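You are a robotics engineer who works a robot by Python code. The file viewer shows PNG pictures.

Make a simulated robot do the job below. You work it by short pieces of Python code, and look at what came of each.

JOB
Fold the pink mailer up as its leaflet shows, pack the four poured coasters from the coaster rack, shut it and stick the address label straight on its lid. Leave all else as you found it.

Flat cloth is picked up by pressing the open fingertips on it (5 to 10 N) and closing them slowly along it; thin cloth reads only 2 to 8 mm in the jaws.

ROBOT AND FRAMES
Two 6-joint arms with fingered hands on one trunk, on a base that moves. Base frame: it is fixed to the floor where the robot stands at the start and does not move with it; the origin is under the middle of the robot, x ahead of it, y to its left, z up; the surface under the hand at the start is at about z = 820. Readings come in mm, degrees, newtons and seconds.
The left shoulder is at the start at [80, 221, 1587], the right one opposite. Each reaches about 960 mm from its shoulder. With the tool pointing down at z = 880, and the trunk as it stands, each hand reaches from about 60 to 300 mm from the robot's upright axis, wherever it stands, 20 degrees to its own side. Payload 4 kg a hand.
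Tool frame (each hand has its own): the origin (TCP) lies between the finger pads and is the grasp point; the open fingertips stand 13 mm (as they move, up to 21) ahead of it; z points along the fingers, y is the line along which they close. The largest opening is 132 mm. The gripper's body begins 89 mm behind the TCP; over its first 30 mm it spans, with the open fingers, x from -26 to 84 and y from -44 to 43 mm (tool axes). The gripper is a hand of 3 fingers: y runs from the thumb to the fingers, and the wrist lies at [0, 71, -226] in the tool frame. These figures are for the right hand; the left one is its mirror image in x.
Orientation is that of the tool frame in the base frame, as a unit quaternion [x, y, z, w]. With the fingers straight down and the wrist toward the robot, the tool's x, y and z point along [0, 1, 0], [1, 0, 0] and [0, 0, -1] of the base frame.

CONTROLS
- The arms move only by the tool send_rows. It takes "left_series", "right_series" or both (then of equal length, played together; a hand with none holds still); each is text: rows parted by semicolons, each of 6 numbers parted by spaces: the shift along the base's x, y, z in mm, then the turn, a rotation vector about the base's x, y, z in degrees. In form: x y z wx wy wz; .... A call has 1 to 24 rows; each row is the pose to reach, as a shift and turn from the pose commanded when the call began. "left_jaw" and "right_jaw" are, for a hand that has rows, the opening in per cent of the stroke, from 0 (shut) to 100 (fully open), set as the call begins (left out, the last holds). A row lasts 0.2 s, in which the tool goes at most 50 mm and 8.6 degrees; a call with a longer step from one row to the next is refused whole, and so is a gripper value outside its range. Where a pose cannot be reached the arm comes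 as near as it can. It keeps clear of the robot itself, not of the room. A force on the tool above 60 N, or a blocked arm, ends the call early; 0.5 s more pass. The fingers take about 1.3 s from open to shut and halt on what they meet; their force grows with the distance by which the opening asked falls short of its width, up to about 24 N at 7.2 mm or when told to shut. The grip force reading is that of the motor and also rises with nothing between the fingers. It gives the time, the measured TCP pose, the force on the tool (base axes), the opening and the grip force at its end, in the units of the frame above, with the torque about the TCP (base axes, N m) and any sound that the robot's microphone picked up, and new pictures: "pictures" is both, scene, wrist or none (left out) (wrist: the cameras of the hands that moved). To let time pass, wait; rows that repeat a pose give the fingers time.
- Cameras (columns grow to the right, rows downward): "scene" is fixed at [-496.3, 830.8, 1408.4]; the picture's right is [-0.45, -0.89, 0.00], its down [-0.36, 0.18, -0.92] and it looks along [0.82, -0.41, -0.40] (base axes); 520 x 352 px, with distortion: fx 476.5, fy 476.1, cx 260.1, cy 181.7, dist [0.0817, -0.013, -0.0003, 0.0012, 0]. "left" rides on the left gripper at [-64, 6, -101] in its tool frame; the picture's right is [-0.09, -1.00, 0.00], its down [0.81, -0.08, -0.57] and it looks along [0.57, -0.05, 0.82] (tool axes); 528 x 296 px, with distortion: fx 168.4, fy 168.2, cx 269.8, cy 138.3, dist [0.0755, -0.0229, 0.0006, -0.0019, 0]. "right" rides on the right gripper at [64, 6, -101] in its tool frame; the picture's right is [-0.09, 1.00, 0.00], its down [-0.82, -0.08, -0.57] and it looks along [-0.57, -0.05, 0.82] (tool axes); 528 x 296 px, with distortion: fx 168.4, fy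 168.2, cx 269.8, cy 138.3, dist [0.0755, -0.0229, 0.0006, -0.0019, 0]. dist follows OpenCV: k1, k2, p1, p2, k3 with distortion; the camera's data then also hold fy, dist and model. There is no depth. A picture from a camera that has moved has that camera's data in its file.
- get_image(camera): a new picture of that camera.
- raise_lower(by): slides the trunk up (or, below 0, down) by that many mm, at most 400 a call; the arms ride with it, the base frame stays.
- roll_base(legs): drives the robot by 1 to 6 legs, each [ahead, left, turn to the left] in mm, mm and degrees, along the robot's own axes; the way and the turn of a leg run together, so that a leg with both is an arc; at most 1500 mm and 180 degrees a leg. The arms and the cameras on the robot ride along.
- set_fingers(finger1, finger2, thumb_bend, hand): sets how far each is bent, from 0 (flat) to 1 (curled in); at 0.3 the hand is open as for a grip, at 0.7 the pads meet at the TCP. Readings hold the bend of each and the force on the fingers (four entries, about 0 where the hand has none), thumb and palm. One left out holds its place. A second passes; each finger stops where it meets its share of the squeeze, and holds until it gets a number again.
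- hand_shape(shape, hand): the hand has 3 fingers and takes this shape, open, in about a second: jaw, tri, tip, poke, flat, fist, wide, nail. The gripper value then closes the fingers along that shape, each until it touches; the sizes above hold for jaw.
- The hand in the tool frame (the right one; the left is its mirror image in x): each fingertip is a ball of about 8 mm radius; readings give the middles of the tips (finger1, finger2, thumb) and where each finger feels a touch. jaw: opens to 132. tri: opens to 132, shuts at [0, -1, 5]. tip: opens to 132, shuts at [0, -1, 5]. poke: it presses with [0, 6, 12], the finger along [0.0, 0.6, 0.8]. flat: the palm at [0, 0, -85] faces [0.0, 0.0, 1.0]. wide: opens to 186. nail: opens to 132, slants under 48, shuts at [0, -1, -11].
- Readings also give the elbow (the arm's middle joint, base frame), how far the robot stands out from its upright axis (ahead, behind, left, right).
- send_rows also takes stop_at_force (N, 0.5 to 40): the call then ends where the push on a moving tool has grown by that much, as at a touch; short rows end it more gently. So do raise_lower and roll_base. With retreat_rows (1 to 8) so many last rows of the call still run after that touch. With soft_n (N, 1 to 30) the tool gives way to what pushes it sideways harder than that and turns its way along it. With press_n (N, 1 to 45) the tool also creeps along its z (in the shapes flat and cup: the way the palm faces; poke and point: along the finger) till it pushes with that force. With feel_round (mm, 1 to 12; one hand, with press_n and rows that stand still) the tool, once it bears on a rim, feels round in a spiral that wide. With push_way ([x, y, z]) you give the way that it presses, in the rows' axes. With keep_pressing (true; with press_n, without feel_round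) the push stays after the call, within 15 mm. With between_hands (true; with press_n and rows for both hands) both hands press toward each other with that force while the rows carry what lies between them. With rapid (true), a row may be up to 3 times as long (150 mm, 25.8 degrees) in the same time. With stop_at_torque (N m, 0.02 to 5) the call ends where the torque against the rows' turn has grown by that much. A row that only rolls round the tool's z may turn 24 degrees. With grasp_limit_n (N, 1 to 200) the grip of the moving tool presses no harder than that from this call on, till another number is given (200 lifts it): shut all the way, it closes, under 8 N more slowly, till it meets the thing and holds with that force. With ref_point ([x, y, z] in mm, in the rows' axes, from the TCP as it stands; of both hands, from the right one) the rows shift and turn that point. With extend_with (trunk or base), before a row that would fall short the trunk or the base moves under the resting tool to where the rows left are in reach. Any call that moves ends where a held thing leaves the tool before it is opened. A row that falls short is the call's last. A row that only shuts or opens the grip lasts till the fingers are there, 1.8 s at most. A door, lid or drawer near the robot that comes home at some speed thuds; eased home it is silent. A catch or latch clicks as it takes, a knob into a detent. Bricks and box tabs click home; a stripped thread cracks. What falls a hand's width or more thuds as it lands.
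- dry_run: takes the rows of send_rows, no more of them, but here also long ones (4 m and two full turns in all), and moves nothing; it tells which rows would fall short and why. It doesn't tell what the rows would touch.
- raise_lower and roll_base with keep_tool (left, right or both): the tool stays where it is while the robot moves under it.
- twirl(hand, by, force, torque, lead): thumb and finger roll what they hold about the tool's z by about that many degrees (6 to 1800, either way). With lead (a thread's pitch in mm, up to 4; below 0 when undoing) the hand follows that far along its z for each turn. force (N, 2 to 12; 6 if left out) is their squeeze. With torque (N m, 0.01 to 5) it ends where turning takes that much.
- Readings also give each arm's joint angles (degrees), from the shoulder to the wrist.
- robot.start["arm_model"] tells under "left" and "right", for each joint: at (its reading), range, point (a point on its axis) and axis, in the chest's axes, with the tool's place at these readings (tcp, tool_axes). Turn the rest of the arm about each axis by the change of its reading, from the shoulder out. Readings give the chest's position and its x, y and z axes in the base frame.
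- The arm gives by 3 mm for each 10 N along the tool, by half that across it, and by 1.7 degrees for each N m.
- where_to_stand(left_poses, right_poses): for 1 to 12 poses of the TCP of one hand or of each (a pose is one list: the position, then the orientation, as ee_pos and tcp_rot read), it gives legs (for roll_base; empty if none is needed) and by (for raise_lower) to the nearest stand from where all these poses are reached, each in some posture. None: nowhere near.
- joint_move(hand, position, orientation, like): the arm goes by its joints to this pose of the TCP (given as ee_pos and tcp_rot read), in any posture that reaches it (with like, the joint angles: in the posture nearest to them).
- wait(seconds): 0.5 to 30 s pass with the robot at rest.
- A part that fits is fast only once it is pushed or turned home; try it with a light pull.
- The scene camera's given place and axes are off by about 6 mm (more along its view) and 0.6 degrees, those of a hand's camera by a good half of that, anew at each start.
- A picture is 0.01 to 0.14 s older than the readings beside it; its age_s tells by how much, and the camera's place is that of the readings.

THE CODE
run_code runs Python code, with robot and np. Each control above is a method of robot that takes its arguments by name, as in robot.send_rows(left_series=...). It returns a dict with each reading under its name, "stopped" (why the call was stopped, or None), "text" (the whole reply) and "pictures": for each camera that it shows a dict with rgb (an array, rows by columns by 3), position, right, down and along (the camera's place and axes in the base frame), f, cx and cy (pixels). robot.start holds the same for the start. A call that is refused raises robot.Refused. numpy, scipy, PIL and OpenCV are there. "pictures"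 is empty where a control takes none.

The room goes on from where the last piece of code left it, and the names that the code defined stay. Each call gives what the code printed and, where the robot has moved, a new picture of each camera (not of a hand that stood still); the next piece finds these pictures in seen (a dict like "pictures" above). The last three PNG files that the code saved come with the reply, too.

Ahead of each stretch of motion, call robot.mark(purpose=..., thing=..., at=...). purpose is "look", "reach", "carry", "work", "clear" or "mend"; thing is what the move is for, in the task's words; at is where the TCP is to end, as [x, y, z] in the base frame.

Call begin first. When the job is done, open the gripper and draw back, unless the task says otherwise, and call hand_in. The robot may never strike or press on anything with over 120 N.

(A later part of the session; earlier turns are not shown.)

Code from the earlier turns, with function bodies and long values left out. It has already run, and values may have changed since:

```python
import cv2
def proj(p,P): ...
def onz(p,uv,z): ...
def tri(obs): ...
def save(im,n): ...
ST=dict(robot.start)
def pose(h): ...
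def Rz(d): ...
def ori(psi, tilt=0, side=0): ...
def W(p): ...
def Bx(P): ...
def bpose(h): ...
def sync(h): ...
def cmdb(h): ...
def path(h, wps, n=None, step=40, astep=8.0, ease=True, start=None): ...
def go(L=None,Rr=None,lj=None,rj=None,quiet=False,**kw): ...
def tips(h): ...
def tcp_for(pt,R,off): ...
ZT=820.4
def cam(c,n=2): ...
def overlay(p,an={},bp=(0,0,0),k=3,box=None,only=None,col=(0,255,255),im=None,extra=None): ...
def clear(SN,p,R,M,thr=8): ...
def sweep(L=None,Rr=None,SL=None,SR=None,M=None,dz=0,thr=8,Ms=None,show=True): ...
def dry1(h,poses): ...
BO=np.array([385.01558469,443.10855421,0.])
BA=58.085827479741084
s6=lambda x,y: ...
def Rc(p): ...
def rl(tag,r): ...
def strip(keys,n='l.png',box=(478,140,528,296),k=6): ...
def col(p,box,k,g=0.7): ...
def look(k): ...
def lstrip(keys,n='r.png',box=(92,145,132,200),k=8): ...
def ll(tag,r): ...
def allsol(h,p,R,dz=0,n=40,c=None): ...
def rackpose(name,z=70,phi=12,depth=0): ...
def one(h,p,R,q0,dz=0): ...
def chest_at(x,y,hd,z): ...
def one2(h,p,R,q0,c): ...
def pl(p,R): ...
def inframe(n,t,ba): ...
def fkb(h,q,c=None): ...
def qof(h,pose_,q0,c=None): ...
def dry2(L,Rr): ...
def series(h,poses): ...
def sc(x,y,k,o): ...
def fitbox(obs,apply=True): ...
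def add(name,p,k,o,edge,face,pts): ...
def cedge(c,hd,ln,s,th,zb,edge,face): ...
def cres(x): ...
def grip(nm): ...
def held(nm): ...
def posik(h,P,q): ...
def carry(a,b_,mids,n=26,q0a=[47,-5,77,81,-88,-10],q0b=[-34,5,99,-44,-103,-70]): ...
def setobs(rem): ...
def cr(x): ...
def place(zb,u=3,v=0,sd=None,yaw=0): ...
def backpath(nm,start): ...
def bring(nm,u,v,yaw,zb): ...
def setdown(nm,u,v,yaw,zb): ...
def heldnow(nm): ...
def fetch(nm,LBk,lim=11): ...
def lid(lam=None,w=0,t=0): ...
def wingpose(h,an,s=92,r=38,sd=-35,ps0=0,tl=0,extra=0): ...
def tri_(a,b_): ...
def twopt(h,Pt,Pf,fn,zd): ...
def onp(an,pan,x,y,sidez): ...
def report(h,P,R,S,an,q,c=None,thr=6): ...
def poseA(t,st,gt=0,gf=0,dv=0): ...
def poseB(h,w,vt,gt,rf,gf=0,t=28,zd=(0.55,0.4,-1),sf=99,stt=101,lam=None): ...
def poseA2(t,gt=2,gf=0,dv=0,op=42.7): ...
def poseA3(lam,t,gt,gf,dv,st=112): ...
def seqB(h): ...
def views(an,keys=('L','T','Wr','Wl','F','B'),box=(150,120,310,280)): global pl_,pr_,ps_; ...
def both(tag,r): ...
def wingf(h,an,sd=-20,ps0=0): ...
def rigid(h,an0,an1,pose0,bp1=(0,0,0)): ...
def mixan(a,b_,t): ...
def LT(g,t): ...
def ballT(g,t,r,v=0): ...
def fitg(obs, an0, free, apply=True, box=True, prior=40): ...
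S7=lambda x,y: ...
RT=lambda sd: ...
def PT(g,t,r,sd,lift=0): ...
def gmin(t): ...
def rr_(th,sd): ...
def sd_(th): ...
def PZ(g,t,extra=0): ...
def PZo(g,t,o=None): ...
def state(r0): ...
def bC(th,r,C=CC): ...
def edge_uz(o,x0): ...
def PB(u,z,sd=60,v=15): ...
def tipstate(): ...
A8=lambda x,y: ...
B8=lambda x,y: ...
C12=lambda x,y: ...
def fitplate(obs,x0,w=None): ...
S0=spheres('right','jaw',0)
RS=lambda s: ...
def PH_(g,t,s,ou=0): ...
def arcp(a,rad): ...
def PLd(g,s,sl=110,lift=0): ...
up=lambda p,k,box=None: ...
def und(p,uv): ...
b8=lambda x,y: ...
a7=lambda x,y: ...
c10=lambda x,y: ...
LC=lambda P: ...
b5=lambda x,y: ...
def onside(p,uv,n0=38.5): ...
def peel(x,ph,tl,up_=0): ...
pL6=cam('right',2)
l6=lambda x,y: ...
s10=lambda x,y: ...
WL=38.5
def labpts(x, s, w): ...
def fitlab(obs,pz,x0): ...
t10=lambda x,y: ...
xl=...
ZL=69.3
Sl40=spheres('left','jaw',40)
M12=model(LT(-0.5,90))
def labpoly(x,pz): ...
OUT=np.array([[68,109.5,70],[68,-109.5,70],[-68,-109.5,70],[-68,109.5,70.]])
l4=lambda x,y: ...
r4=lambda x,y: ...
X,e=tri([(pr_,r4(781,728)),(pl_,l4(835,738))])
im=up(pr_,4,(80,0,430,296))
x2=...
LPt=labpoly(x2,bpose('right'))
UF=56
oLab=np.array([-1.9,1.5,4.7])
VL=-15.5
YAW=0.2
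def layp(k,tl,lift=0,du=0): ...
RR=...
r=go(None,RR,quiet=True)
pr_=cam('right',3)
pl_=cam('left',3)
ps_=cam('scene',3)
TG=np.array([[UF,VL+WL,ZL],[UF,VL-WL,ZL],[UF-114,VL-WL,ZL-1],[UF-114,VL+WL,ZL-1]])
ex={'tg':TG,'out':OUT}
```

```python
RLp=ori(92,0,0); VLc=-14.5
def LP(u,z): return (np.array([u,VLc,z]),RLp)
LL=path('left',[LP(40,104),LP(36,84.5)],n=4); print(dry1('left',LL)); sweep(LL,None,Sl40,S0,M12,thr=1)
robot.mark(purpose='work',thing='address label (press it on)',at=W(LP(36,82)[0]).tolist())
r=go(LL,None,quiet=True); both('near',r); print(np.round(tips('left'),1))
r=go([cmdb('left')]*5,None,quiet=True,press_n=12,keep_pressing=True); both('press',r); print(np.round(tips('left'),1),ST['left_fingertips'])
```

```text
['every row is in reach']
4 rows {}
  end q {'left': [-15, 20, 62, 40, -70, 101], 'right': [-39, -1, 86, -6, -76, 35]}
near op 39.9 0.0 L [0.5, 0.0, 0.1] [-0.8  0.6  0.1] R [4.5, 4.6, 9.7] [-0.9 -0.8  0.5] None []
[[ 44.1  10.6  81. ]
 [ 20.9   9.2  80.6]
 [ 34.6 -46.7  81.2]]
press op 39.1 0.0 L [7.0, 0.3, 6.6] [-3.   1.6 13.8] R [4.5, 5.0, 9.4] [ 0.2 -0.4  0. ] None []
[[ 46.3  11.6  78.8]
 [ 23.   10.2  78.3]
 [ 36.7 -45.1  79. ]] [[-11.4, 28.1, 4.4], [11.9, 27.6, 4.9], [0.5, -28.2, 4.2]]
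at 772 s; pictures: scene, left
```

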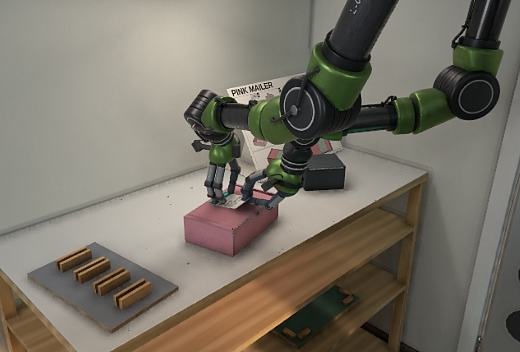

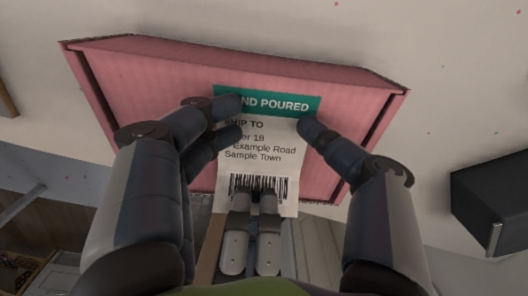

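```python
pc,Rc_=cmdb('right'); restR=(np.array([-135,-130,165.]),ori(-15,55,0))
robot.mark(purpose='clear',thing='address label',at=W(restR[0]).tolist())
r=go(None,[(pc+[0,0,1.5],Rc_),(pc+[0,0,3],Rc_),(pc+[-1,0,3.5],Rc_)],rj=9,quiet=True); both('open',r); print(np.round(tips('right'),1)); sync('right'); pc,Rc_=cmdb('right')
if ST['right_opening']>7:
    r=go(None,[(pc+[-8,0,2],Rc_),(pc+[-22,0,6],Rc_),(pc+[-45,-4,16],Rc_)],quiet=True); both('out',r)
    pr_=cam('right',2); save(up(pr_,4,(80,0,430,296)),'r.png')
    RR=path('right',[restR],n=4); print(dry1('right',RR))
    r=go(None,RR,rj=70,quiet=True); both('back',r)
pl_=cam('left',2); ps_=cam('scene',2); save(up(pl_,4,(40,20,440,260)),'l.png'); save(up(ps_,9,(170,140,320,265)),'s.png')
```

```text
open op 39.6 15.4 L [10.4, 0.1, 1.7] [-3.9  1.  12.5] R [0.1, 0.0, 0.9] [ 3.2 -1.1 -0.9] None []
[[-26.9   0.2 102. ]
 [-25.8 -23.5 102.6]
 [-46.4 -11.6  78.9]]
out op 39.6 11.2 L [8.3, 0.7, 4.1] [-3.1  1.2 13.1] R [0.0, 0.0, 0.0] [-0.1 -0.2  0.3] None []
['every row is in reach']
back op 39.6 91.4 L [8.5, 0.8, 3.5] [-3.7  0.6 12.9] R [0.0, 0.0, 0.0] [ 0.2 -0.1 -0.1] None []
at 776 s; pictures: scene, right, r.png, l.png, s.png
```

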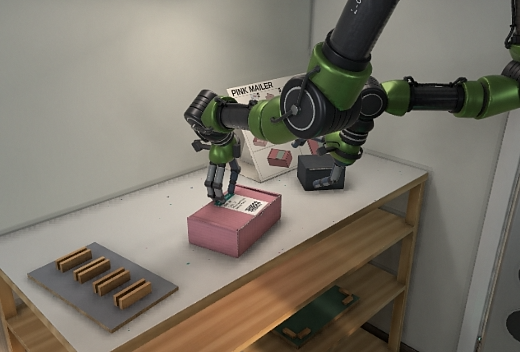

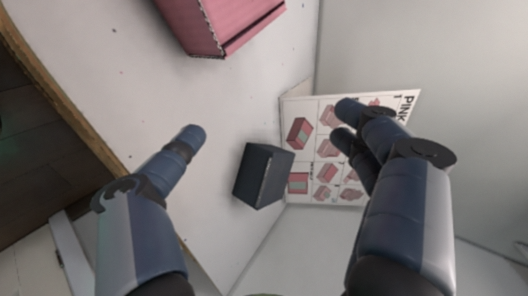

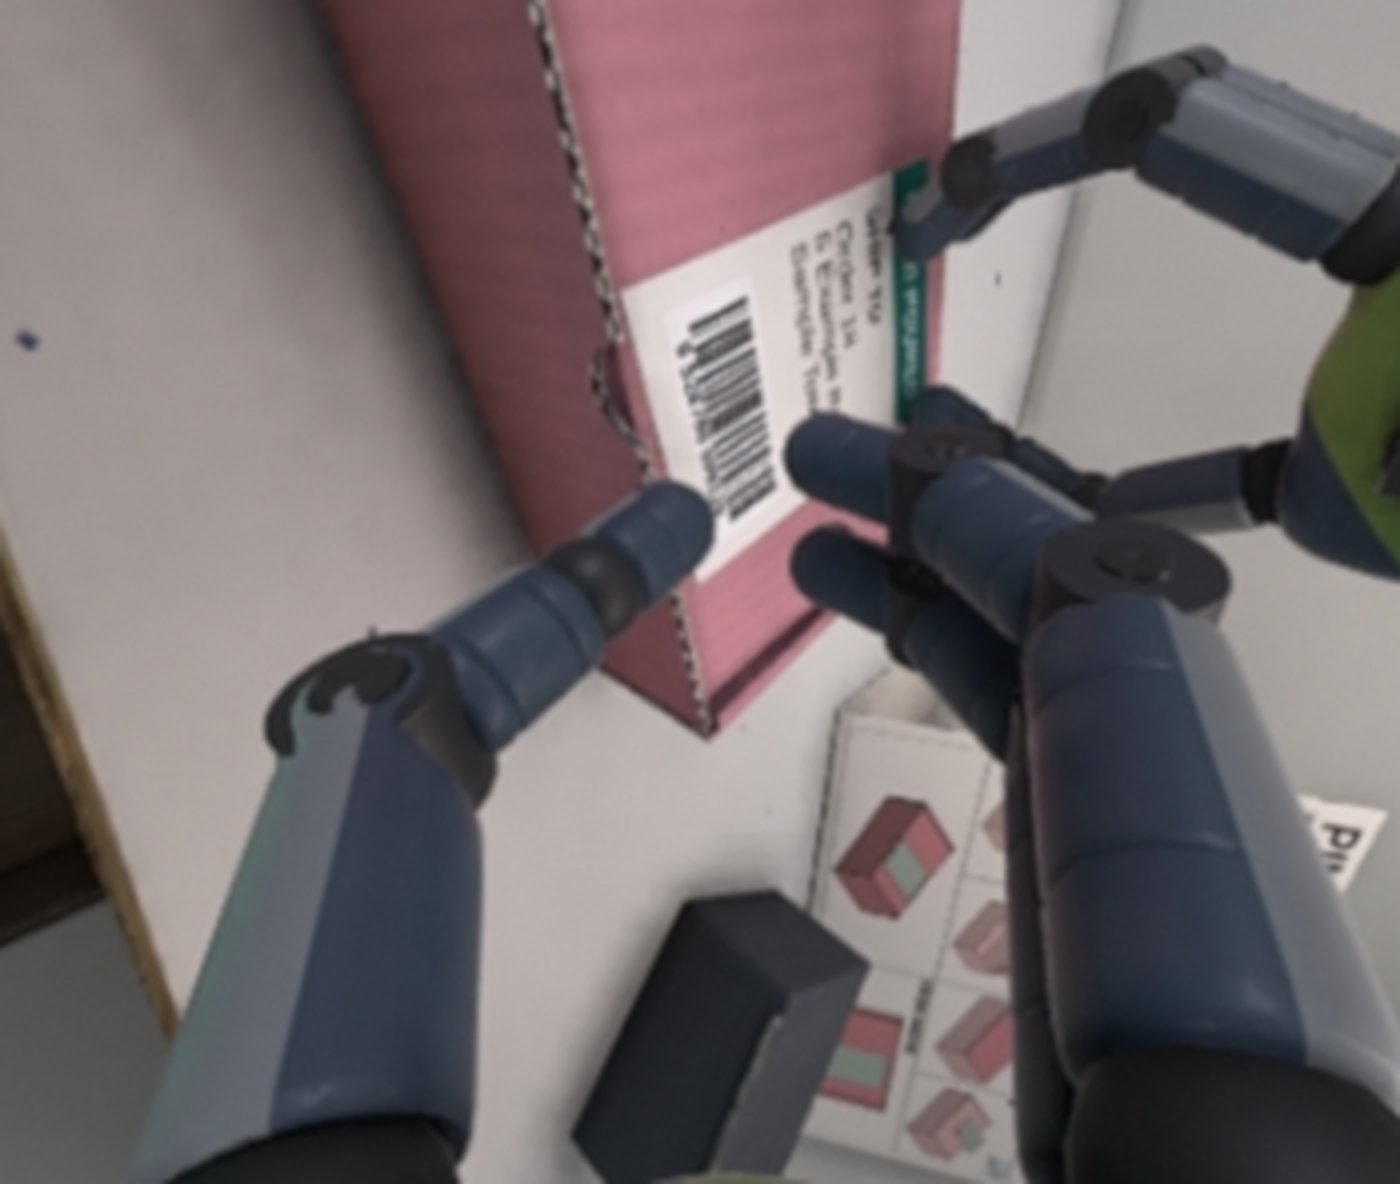

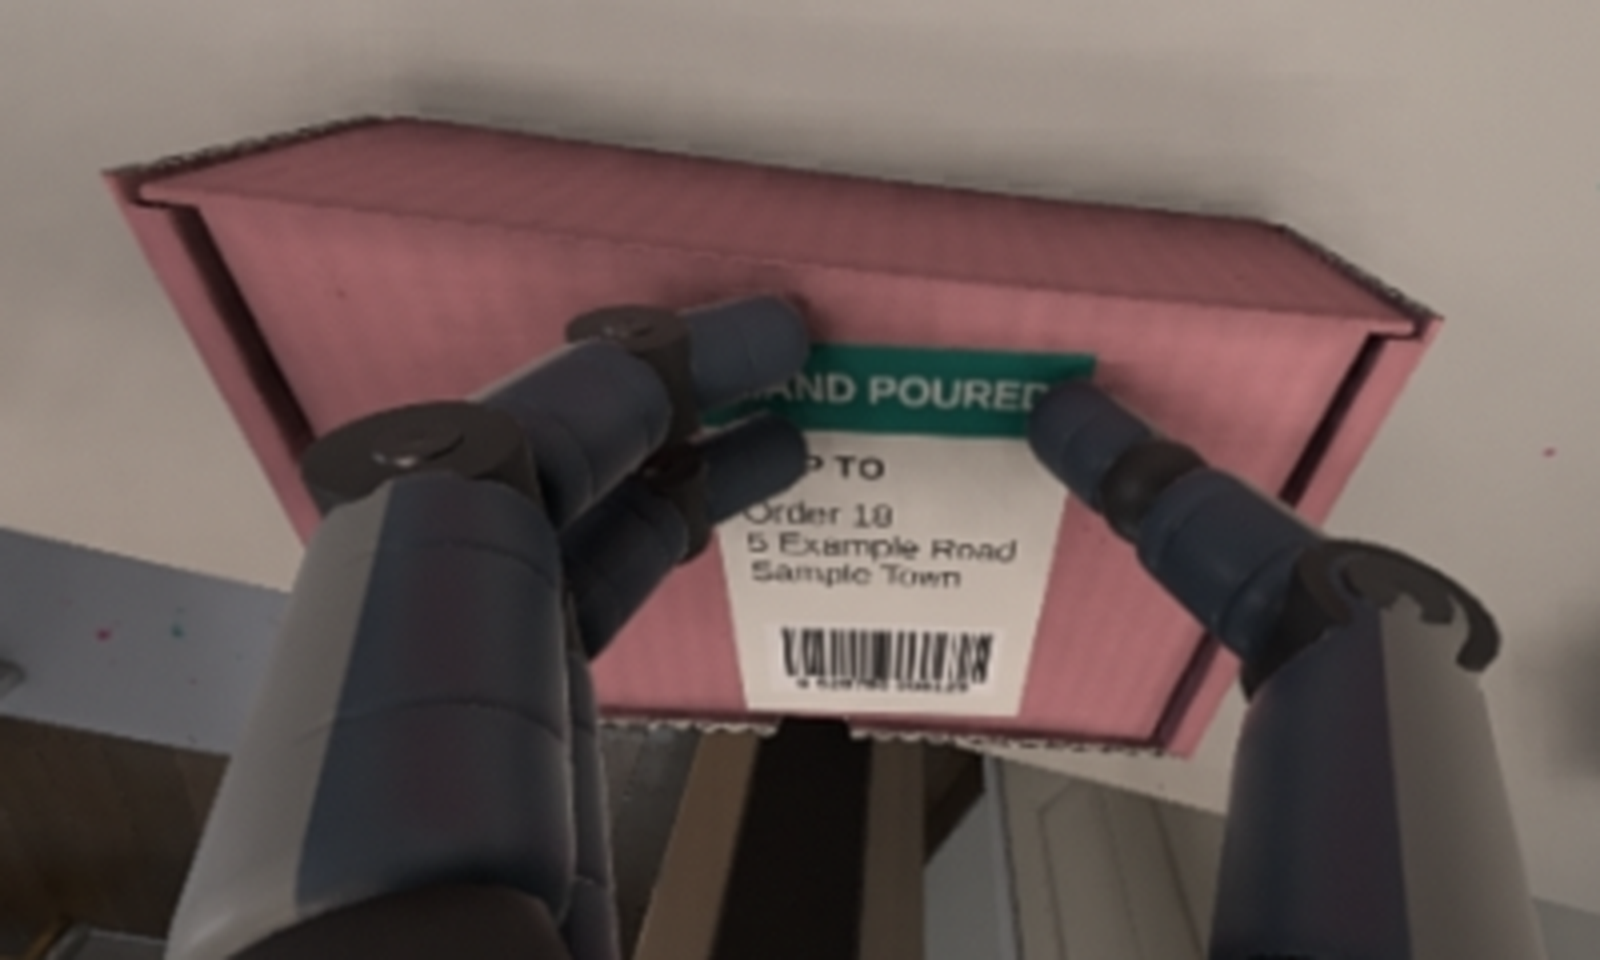

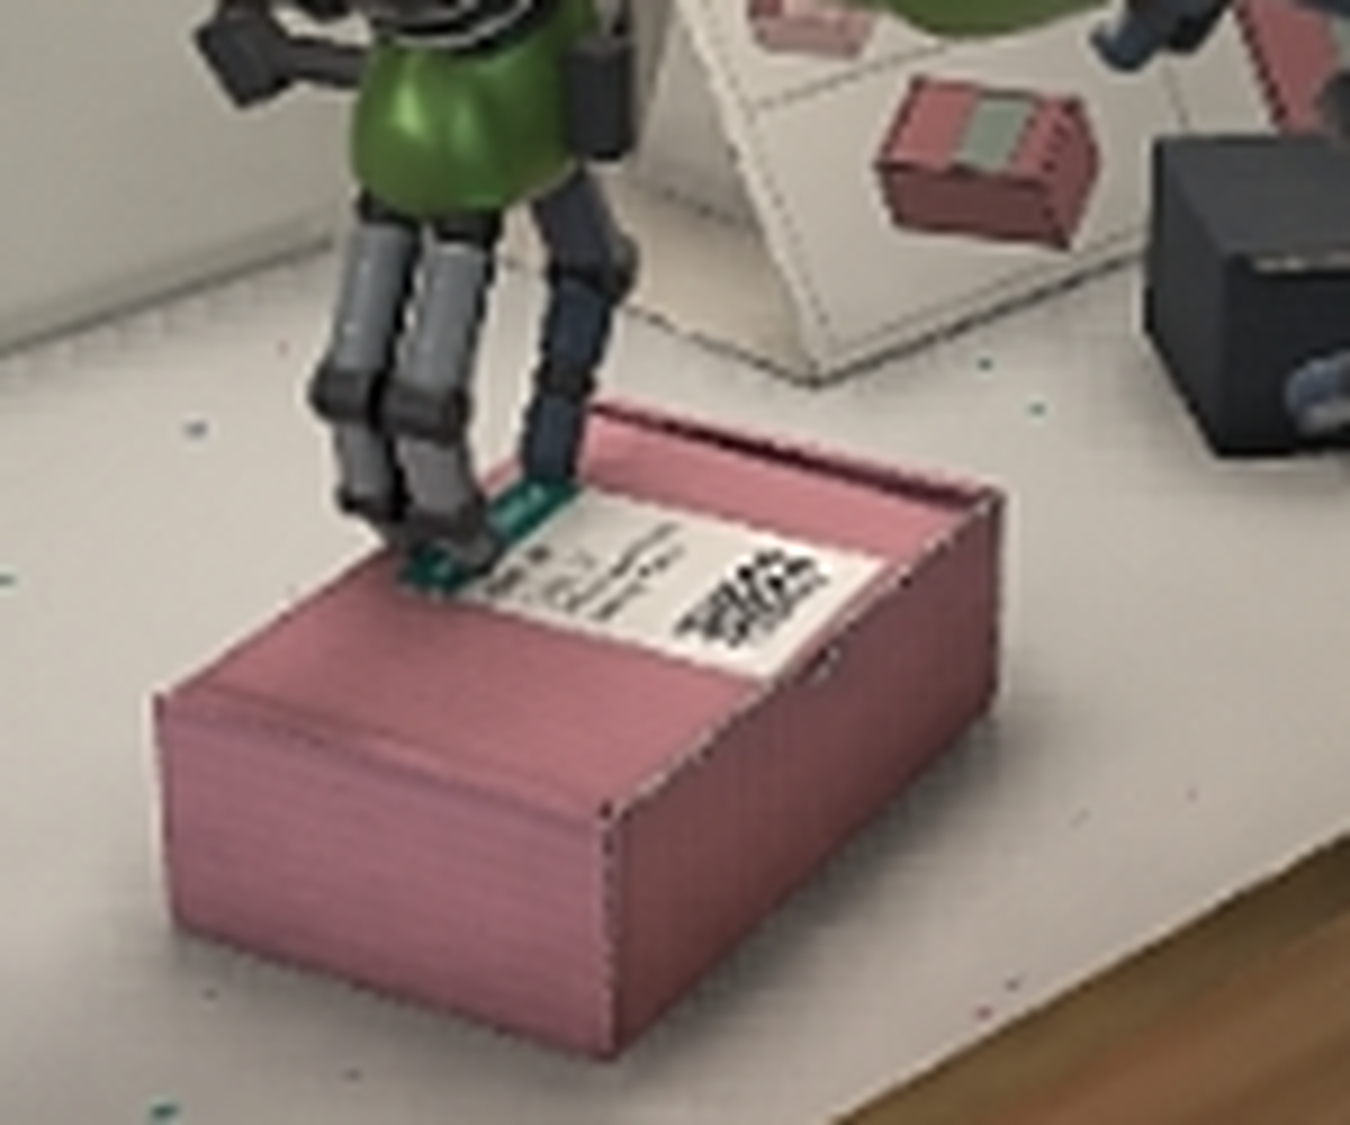

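```python
m4=lambda x,y: sc(x,y,4,(40,20)); s9=lambda x,y: sc(x,y,9,(170,140))
fitbox([(pl_,m4(101,173),(67.3,109.3,70)),(pl_,m4(1446,319),(67.3,-109.3,70)),(pl_,m4(1188,759),(-67.3,-109.3,70)),(pl_,m4(375,116),(67.3,109.3,0)),(pl_,m4(1285,223),(67.3,-109.3,0)),
 (pr_,r4(707,742),(-67.3,-109.3,70)),(ps_,s9(608,1062),(-67.3,109.3,0)),(ps_,s9(172,922),(67.3,109.3,0)),(ps_,s9(155,692),(67.3,109.3,70)),(ps_,s9(1004,492),(-67.3,-109.3,70))]); print(BO,BA)
def top(p,z=69.3,k=5,ur=(-85,85),vr=(-125,125)):
    U,V=np.meshgrid(np.arange(ur[1],ur[0],-1/k),np.arange(vr[1],vr[0],-1/k),indexing='ij')
    P=BO+np.stack([U,V,np.full_like(U,z)],-1).reshape(-1,3)@Rz(BA).T+[0,0,ZT]; uv=proj(p,P).reshape(U.shape+(2,)).astype(np.float32)
    im=cv2.remap(p['rgb'],uv[...,0],uv[...,1],cv2.INTER_CUBIC)
    for u in range(-80,81,20):
        for v in range(-120,121,20): cv2.circle(im,(int((vr[1]-v)*k),int((ur[1]-u)*k)),2,(0,255,255),-1)
    return im
save(top(pl_),'l.png'); save(top(pr_,68.8),'r.png')
for nm,uv in[('NL',m4(748,708)),('NR',m4(1018,716)),('FR',m4(1097,354)),('Fmid',m4(830,345)),('Lmid',m4(722,545))]: print(nm,np.round(Bx(onz(pl_,[uv],ZT+69.3)[0]),1))
for nm,uv in[('NL',r4(621,290)),('NR',r4(700,583)),('FL',r4(928,158))]: print('r',nm,np.round(Bx(onz(pr_,[uv],ZT+69.3)[0]),1))
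print(np.round(tips('left'),1),np.round(Rz(BA).T@ST['left_force'],1))
```

```text
du,dv,da [-9.2 -0.7  1.3] err [[-0.5, 0.3], [0.2, 1.5], [0.6, 0.9], [4.0, -1.2], [-2.4, -0.6], [1.6, -0.3], [0.1, 0.3], [-0.1, 0.6], [0.3, 0.1], [-0.3, -0.6]]
[449.53179313 410.77113509   0.        ] 34.30659501161267
NL [-57.4  17.7  69.3]
NR [-53.4 -56.4  69.3]
FR [ 55.6 -50.4  69.3]
Fmid [52.1 -0.9 69.3]
Lmid [ 0.7 21.7 69.3]
r NL [-64.6  20.4  69.3]
r NR [-60.1 -54.   69.3]
r FL [51.5 24.4 69.3]
[[ 56.5  10.   79.6]
 [ 32.4   9.8  79.3]
 [ 45.1 -46.9  81.2]] [-3.7  0.7 12.9]
at 776 s; pictures: l.png, r.png
```

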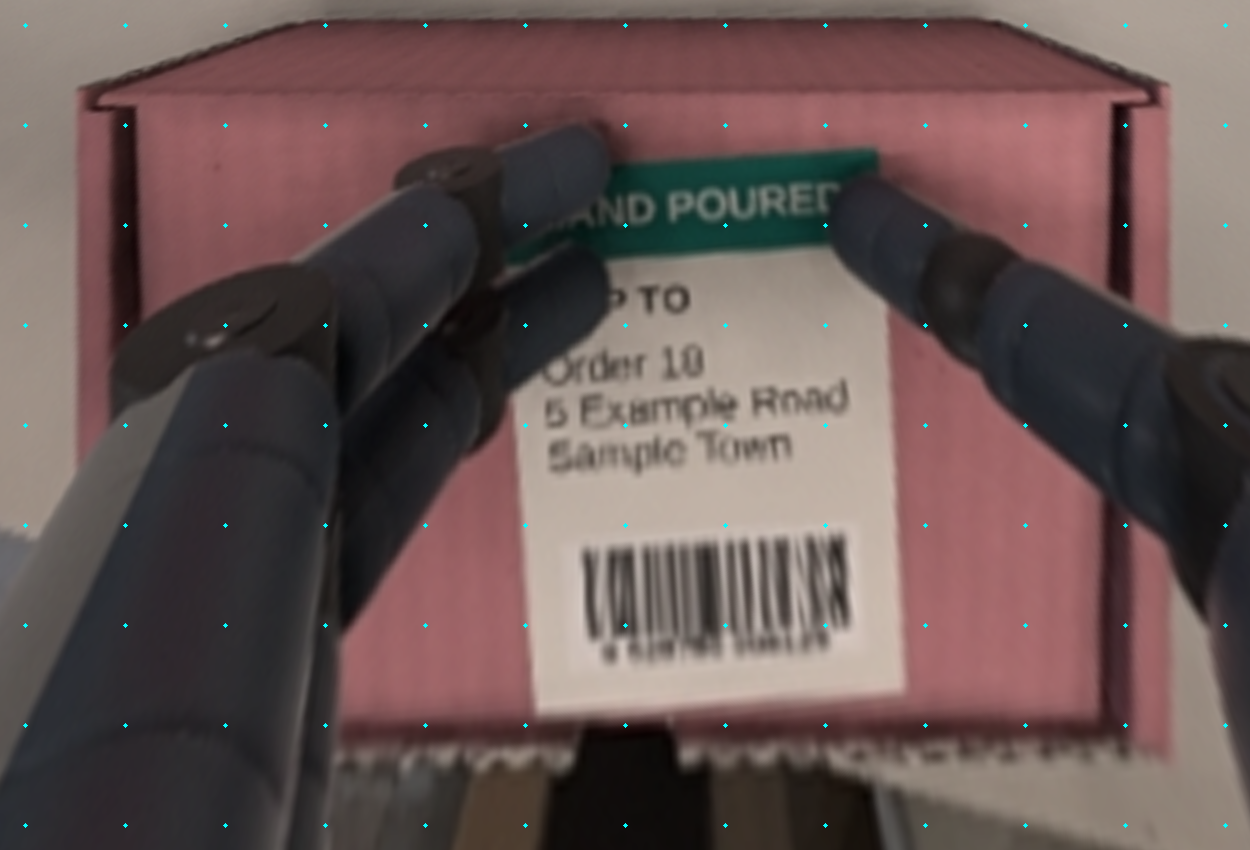

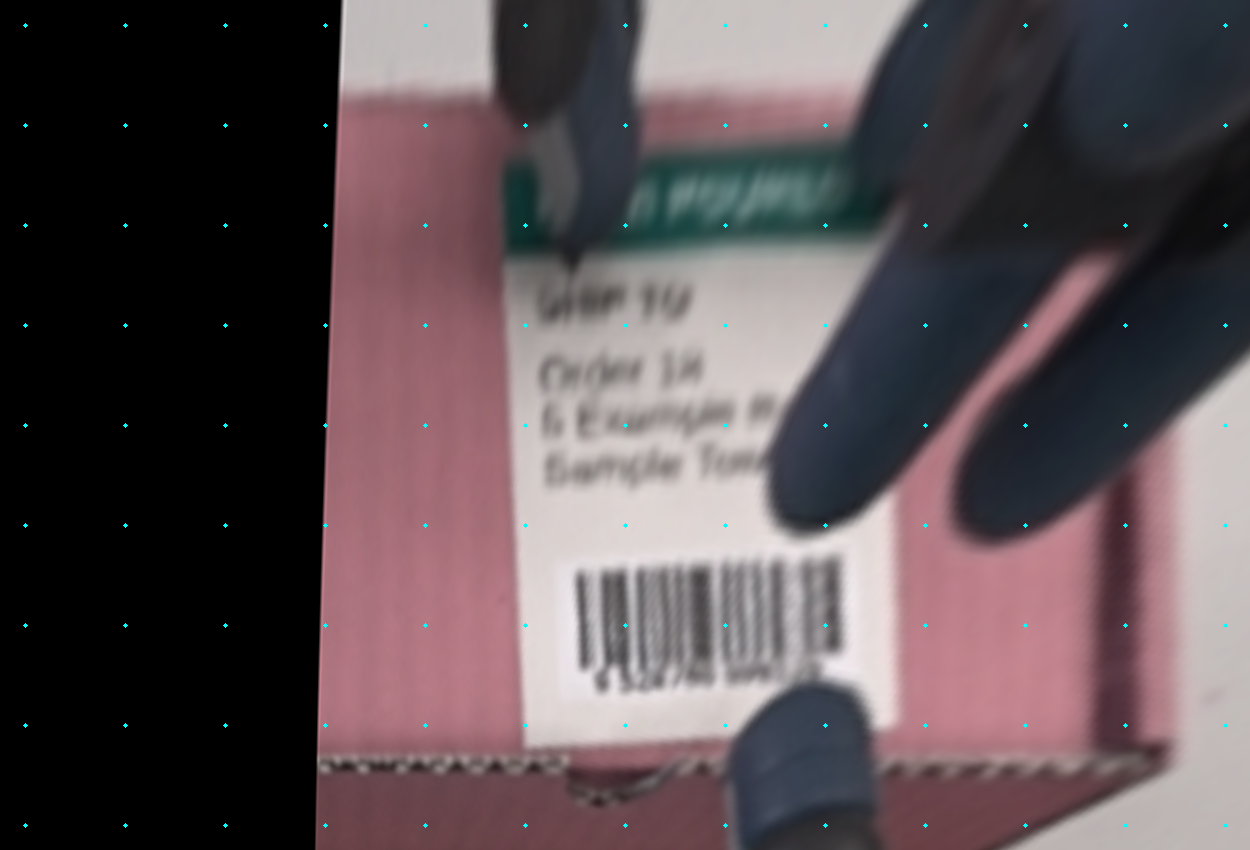

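```python
sync('left'); RLp=ori(93,0,0)
def dab(u,v):
    p0,R0_=cmdb('left'); tgt=np.array([u,v,91.])
    robot.mark(purpose='work',thing='address label (press it on)',at=W([u,v,82]).tolist())
    r=go([(p0+[0,0,9],R0_),((p0+tgt)/2+[0,0,9],RLp),(tgt,RLp)],None,quiet=True); both('over',r); print(np.round(tips('left'),1).tolist()); sync('left')
    r=go([cmdb('left')]*6,None,quiet=True,press_n=13); both('press',r); print(np.round(tips('left'),1).tolist())
dab(-3,-15); pA=cam('left',2)
dab(-41,-17); pB=cam('left',2)
save(top(pA),'a.png'); save(top(pB),'b.png')
```

```text
over op 39.6 91.4 L [0.0, 0.0, 0.1] [-0.7  1.  -0.3] R [0.0, 0.1, 0.0] [-0.2  0.9  0.1] None []
[[9.3, 13.7, 81.6], [-14.7, 12.4, 81.8], [0.4, -43.7, 83.0]]
press op 39.0 91.4 L [8.2, 0.0, 6.5] [-4.4  2.4 14.2] R [0.0, 0.0, 0.1] [-0.6  0.3  0.8] None []
[[10.0, 14.0, 78.5], [-13.2, 11.3, 79.3], [0.6, -42.8, 79.4]]
over op 39.9 91.4 L [0.1, 0.0, 0.0] [-1.1  0.4  0.2] R [0.0, 0.0, 0.1] [-0.4  0.3  0.1] None []
[[-28.7, 10.6, 78.5], [-51.7, 9.5, 79.2], [-37.3, -44.9, 79.1]]
press op 38.7 91.4 L [10.2, 0.0, 3.9] [-2.9  0.8 14.3] R [0.0, 0.1, 0.0] [-0.  -0.4 -0.5] None []
[[-29.7, 10.7, 78.1], [-54.2, 9.2, 77.3], [-38.9, -46.8, 77.8]]
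at 782 s; pictures: scene, left, a.png, b.png
```

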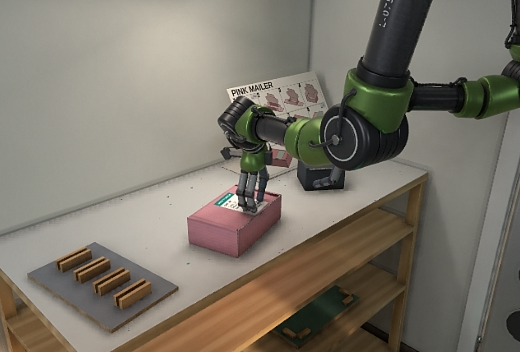

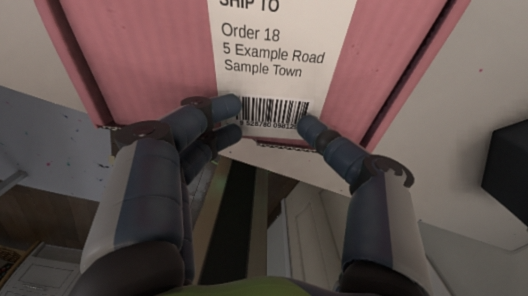

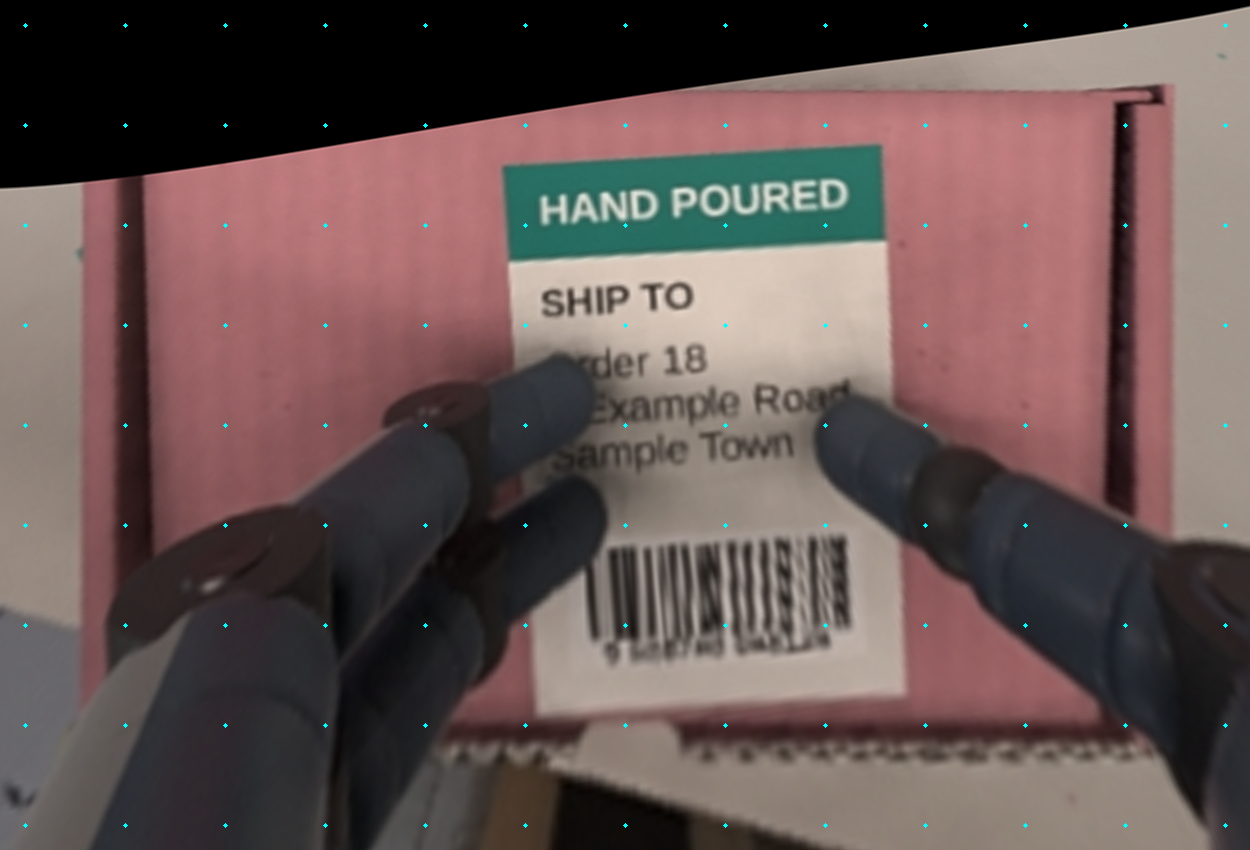

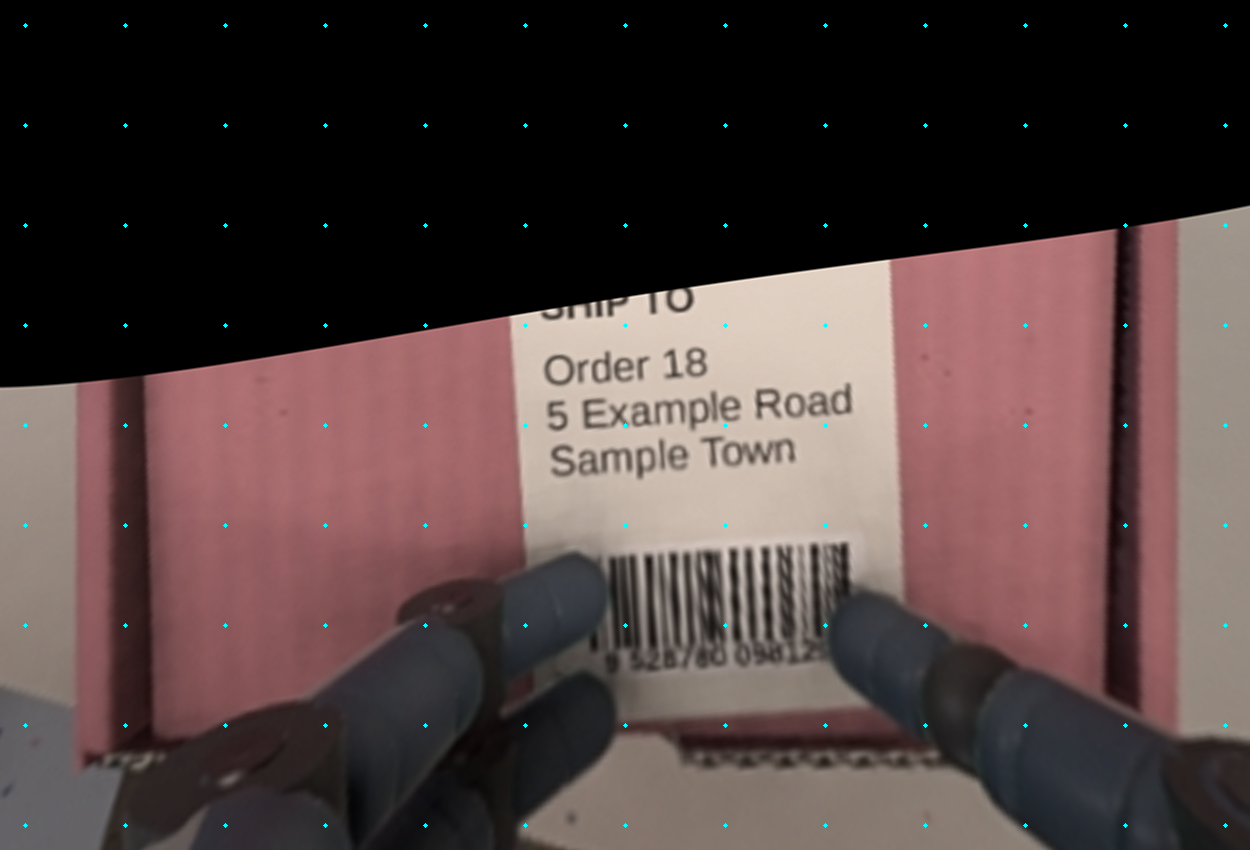

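```python
sync('left'); p0,R0_=cmdb('left'); midL=(np.array([-5,15,175.]),ori(95,0,-3)); endL=(np.array([-70,190,215.]),ori(100,0,-22))
robot.mark(purpose='clear',thing='pink mailer with its label',at=W(endL[0]).tolist())
r=go([(p0+[0,0,12],R0_),(p0+[2,2,30],R0_)],None,quiet=True); both('lift',r)
r=go(path('left',[midL],n=3),None,lj=100,quiet=True); both('up',r)
pT=cam('left',4); ps_=cam('scene',4)
save(top(pT),'a.png'); save(up(pT,3),'l.png'); save(up(ps_,10,(175,165,300,268)),'s.png')
```

```text
lift op 38.6 91.4 L [0.0, 0.0, 0.1] [ 0.3 -1.   0.4] R [0.1, 0.0, 0.1] [0.  0.4 0.2] None []
up op 129.7 91.4 L [0.0, 0.1, 0.1] [-0.1  0.1  0.3] R [0.1, 0.1, 0.0] [ 0.9  0.2 -0.4] None []
at 784 s; pictures: scene, left, a.png, l.png, s.png
```

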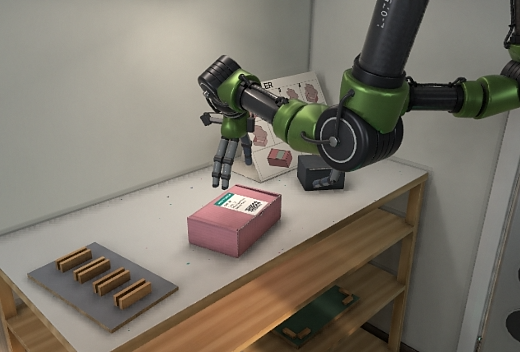

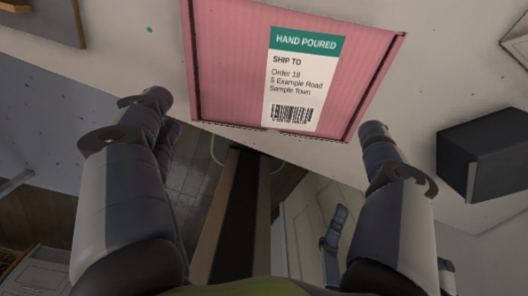

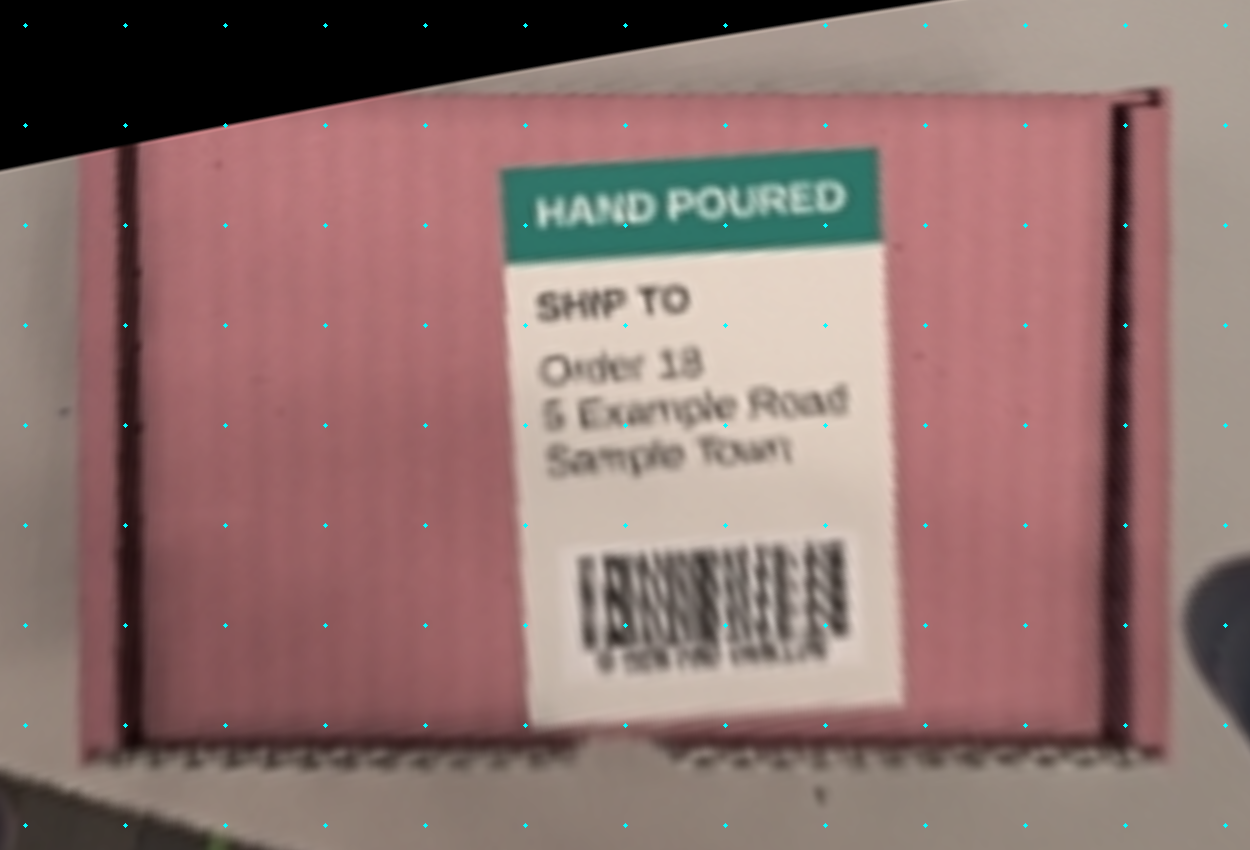

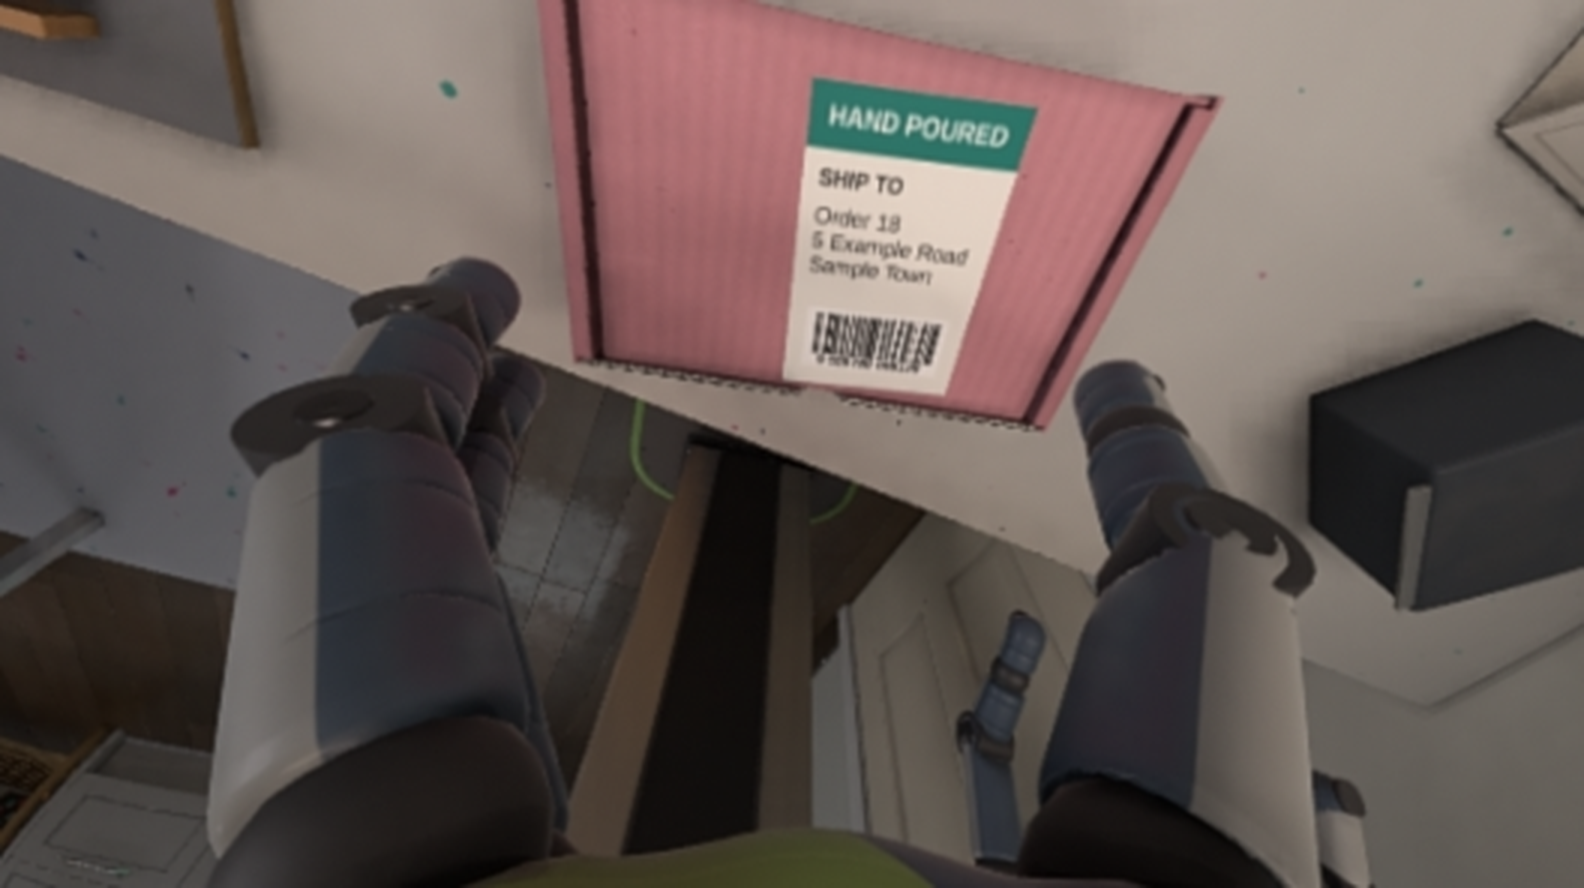

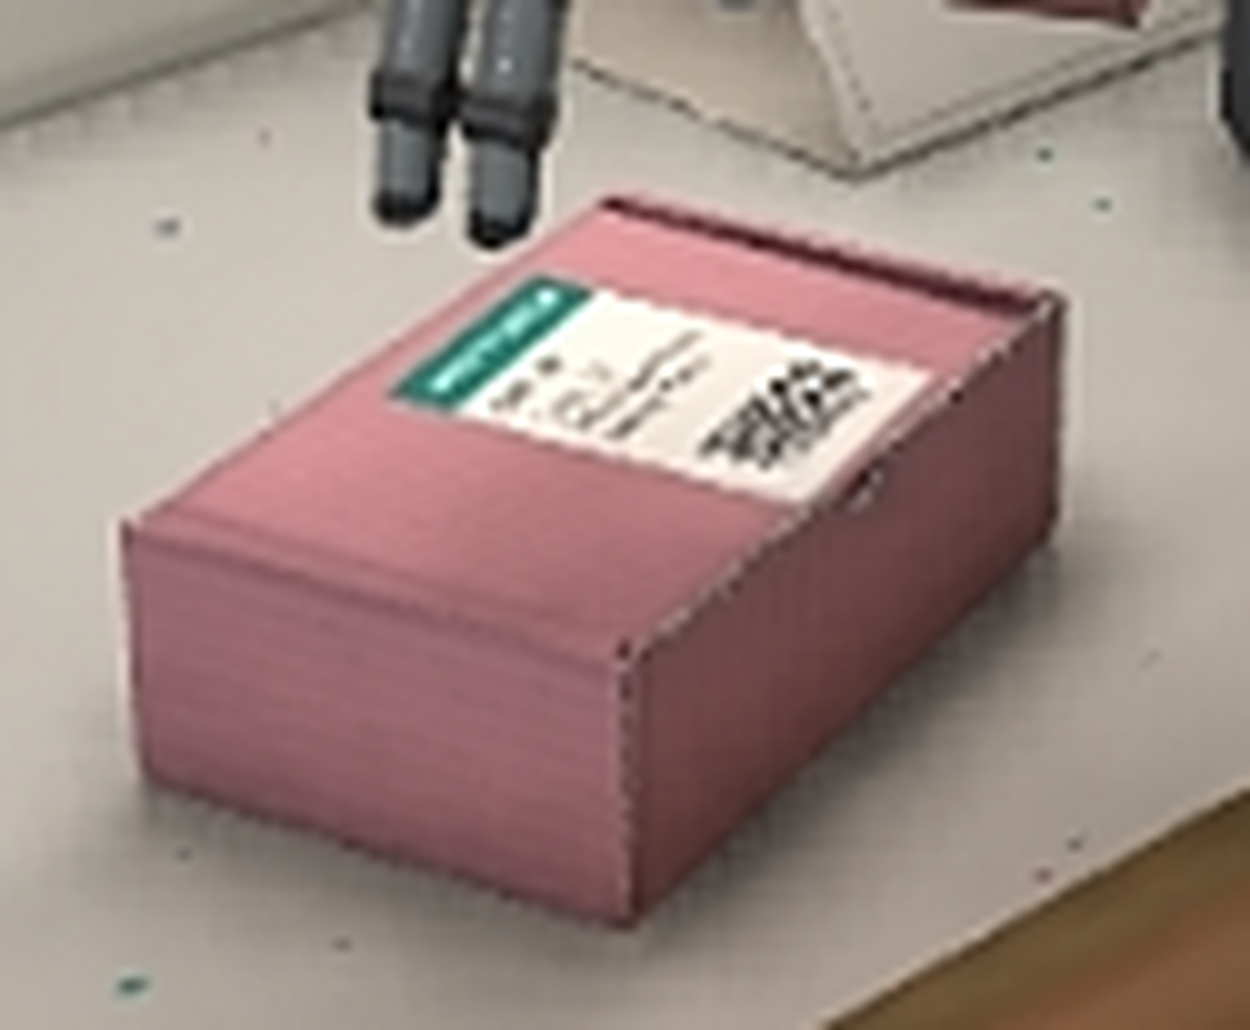

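```python
LL=path('left',[endL],step=42); print(dry1('left',LL))
r=go(LL,None,quiet=True); both('end',r); print([l for l in r['text'].split('\n') if 'stops' in l])
ps_=cam('scene',4); p0s=robot.start['pictures']['scene']
save(np.vstack([up(p0s,3,(0,60,460,352)),up(ps_,3,(0,60,460,352))]),'s.png')
save(np.rot90(up(pL6,10,(335,55,415,115))),'a.png')
```

```text
['every row is in reach']
end op 131.5 91.4 L [0.0, 0.1, 0.1] [ 0.2 -0.5 -0.1] R [0.0, 0.0, 0.1] [ 0.1 -0.2  0. ] None []
['stops so far: 1, the hardest at 64 N']
at 786 s; pictures: scene, left, s.png, a.png
```

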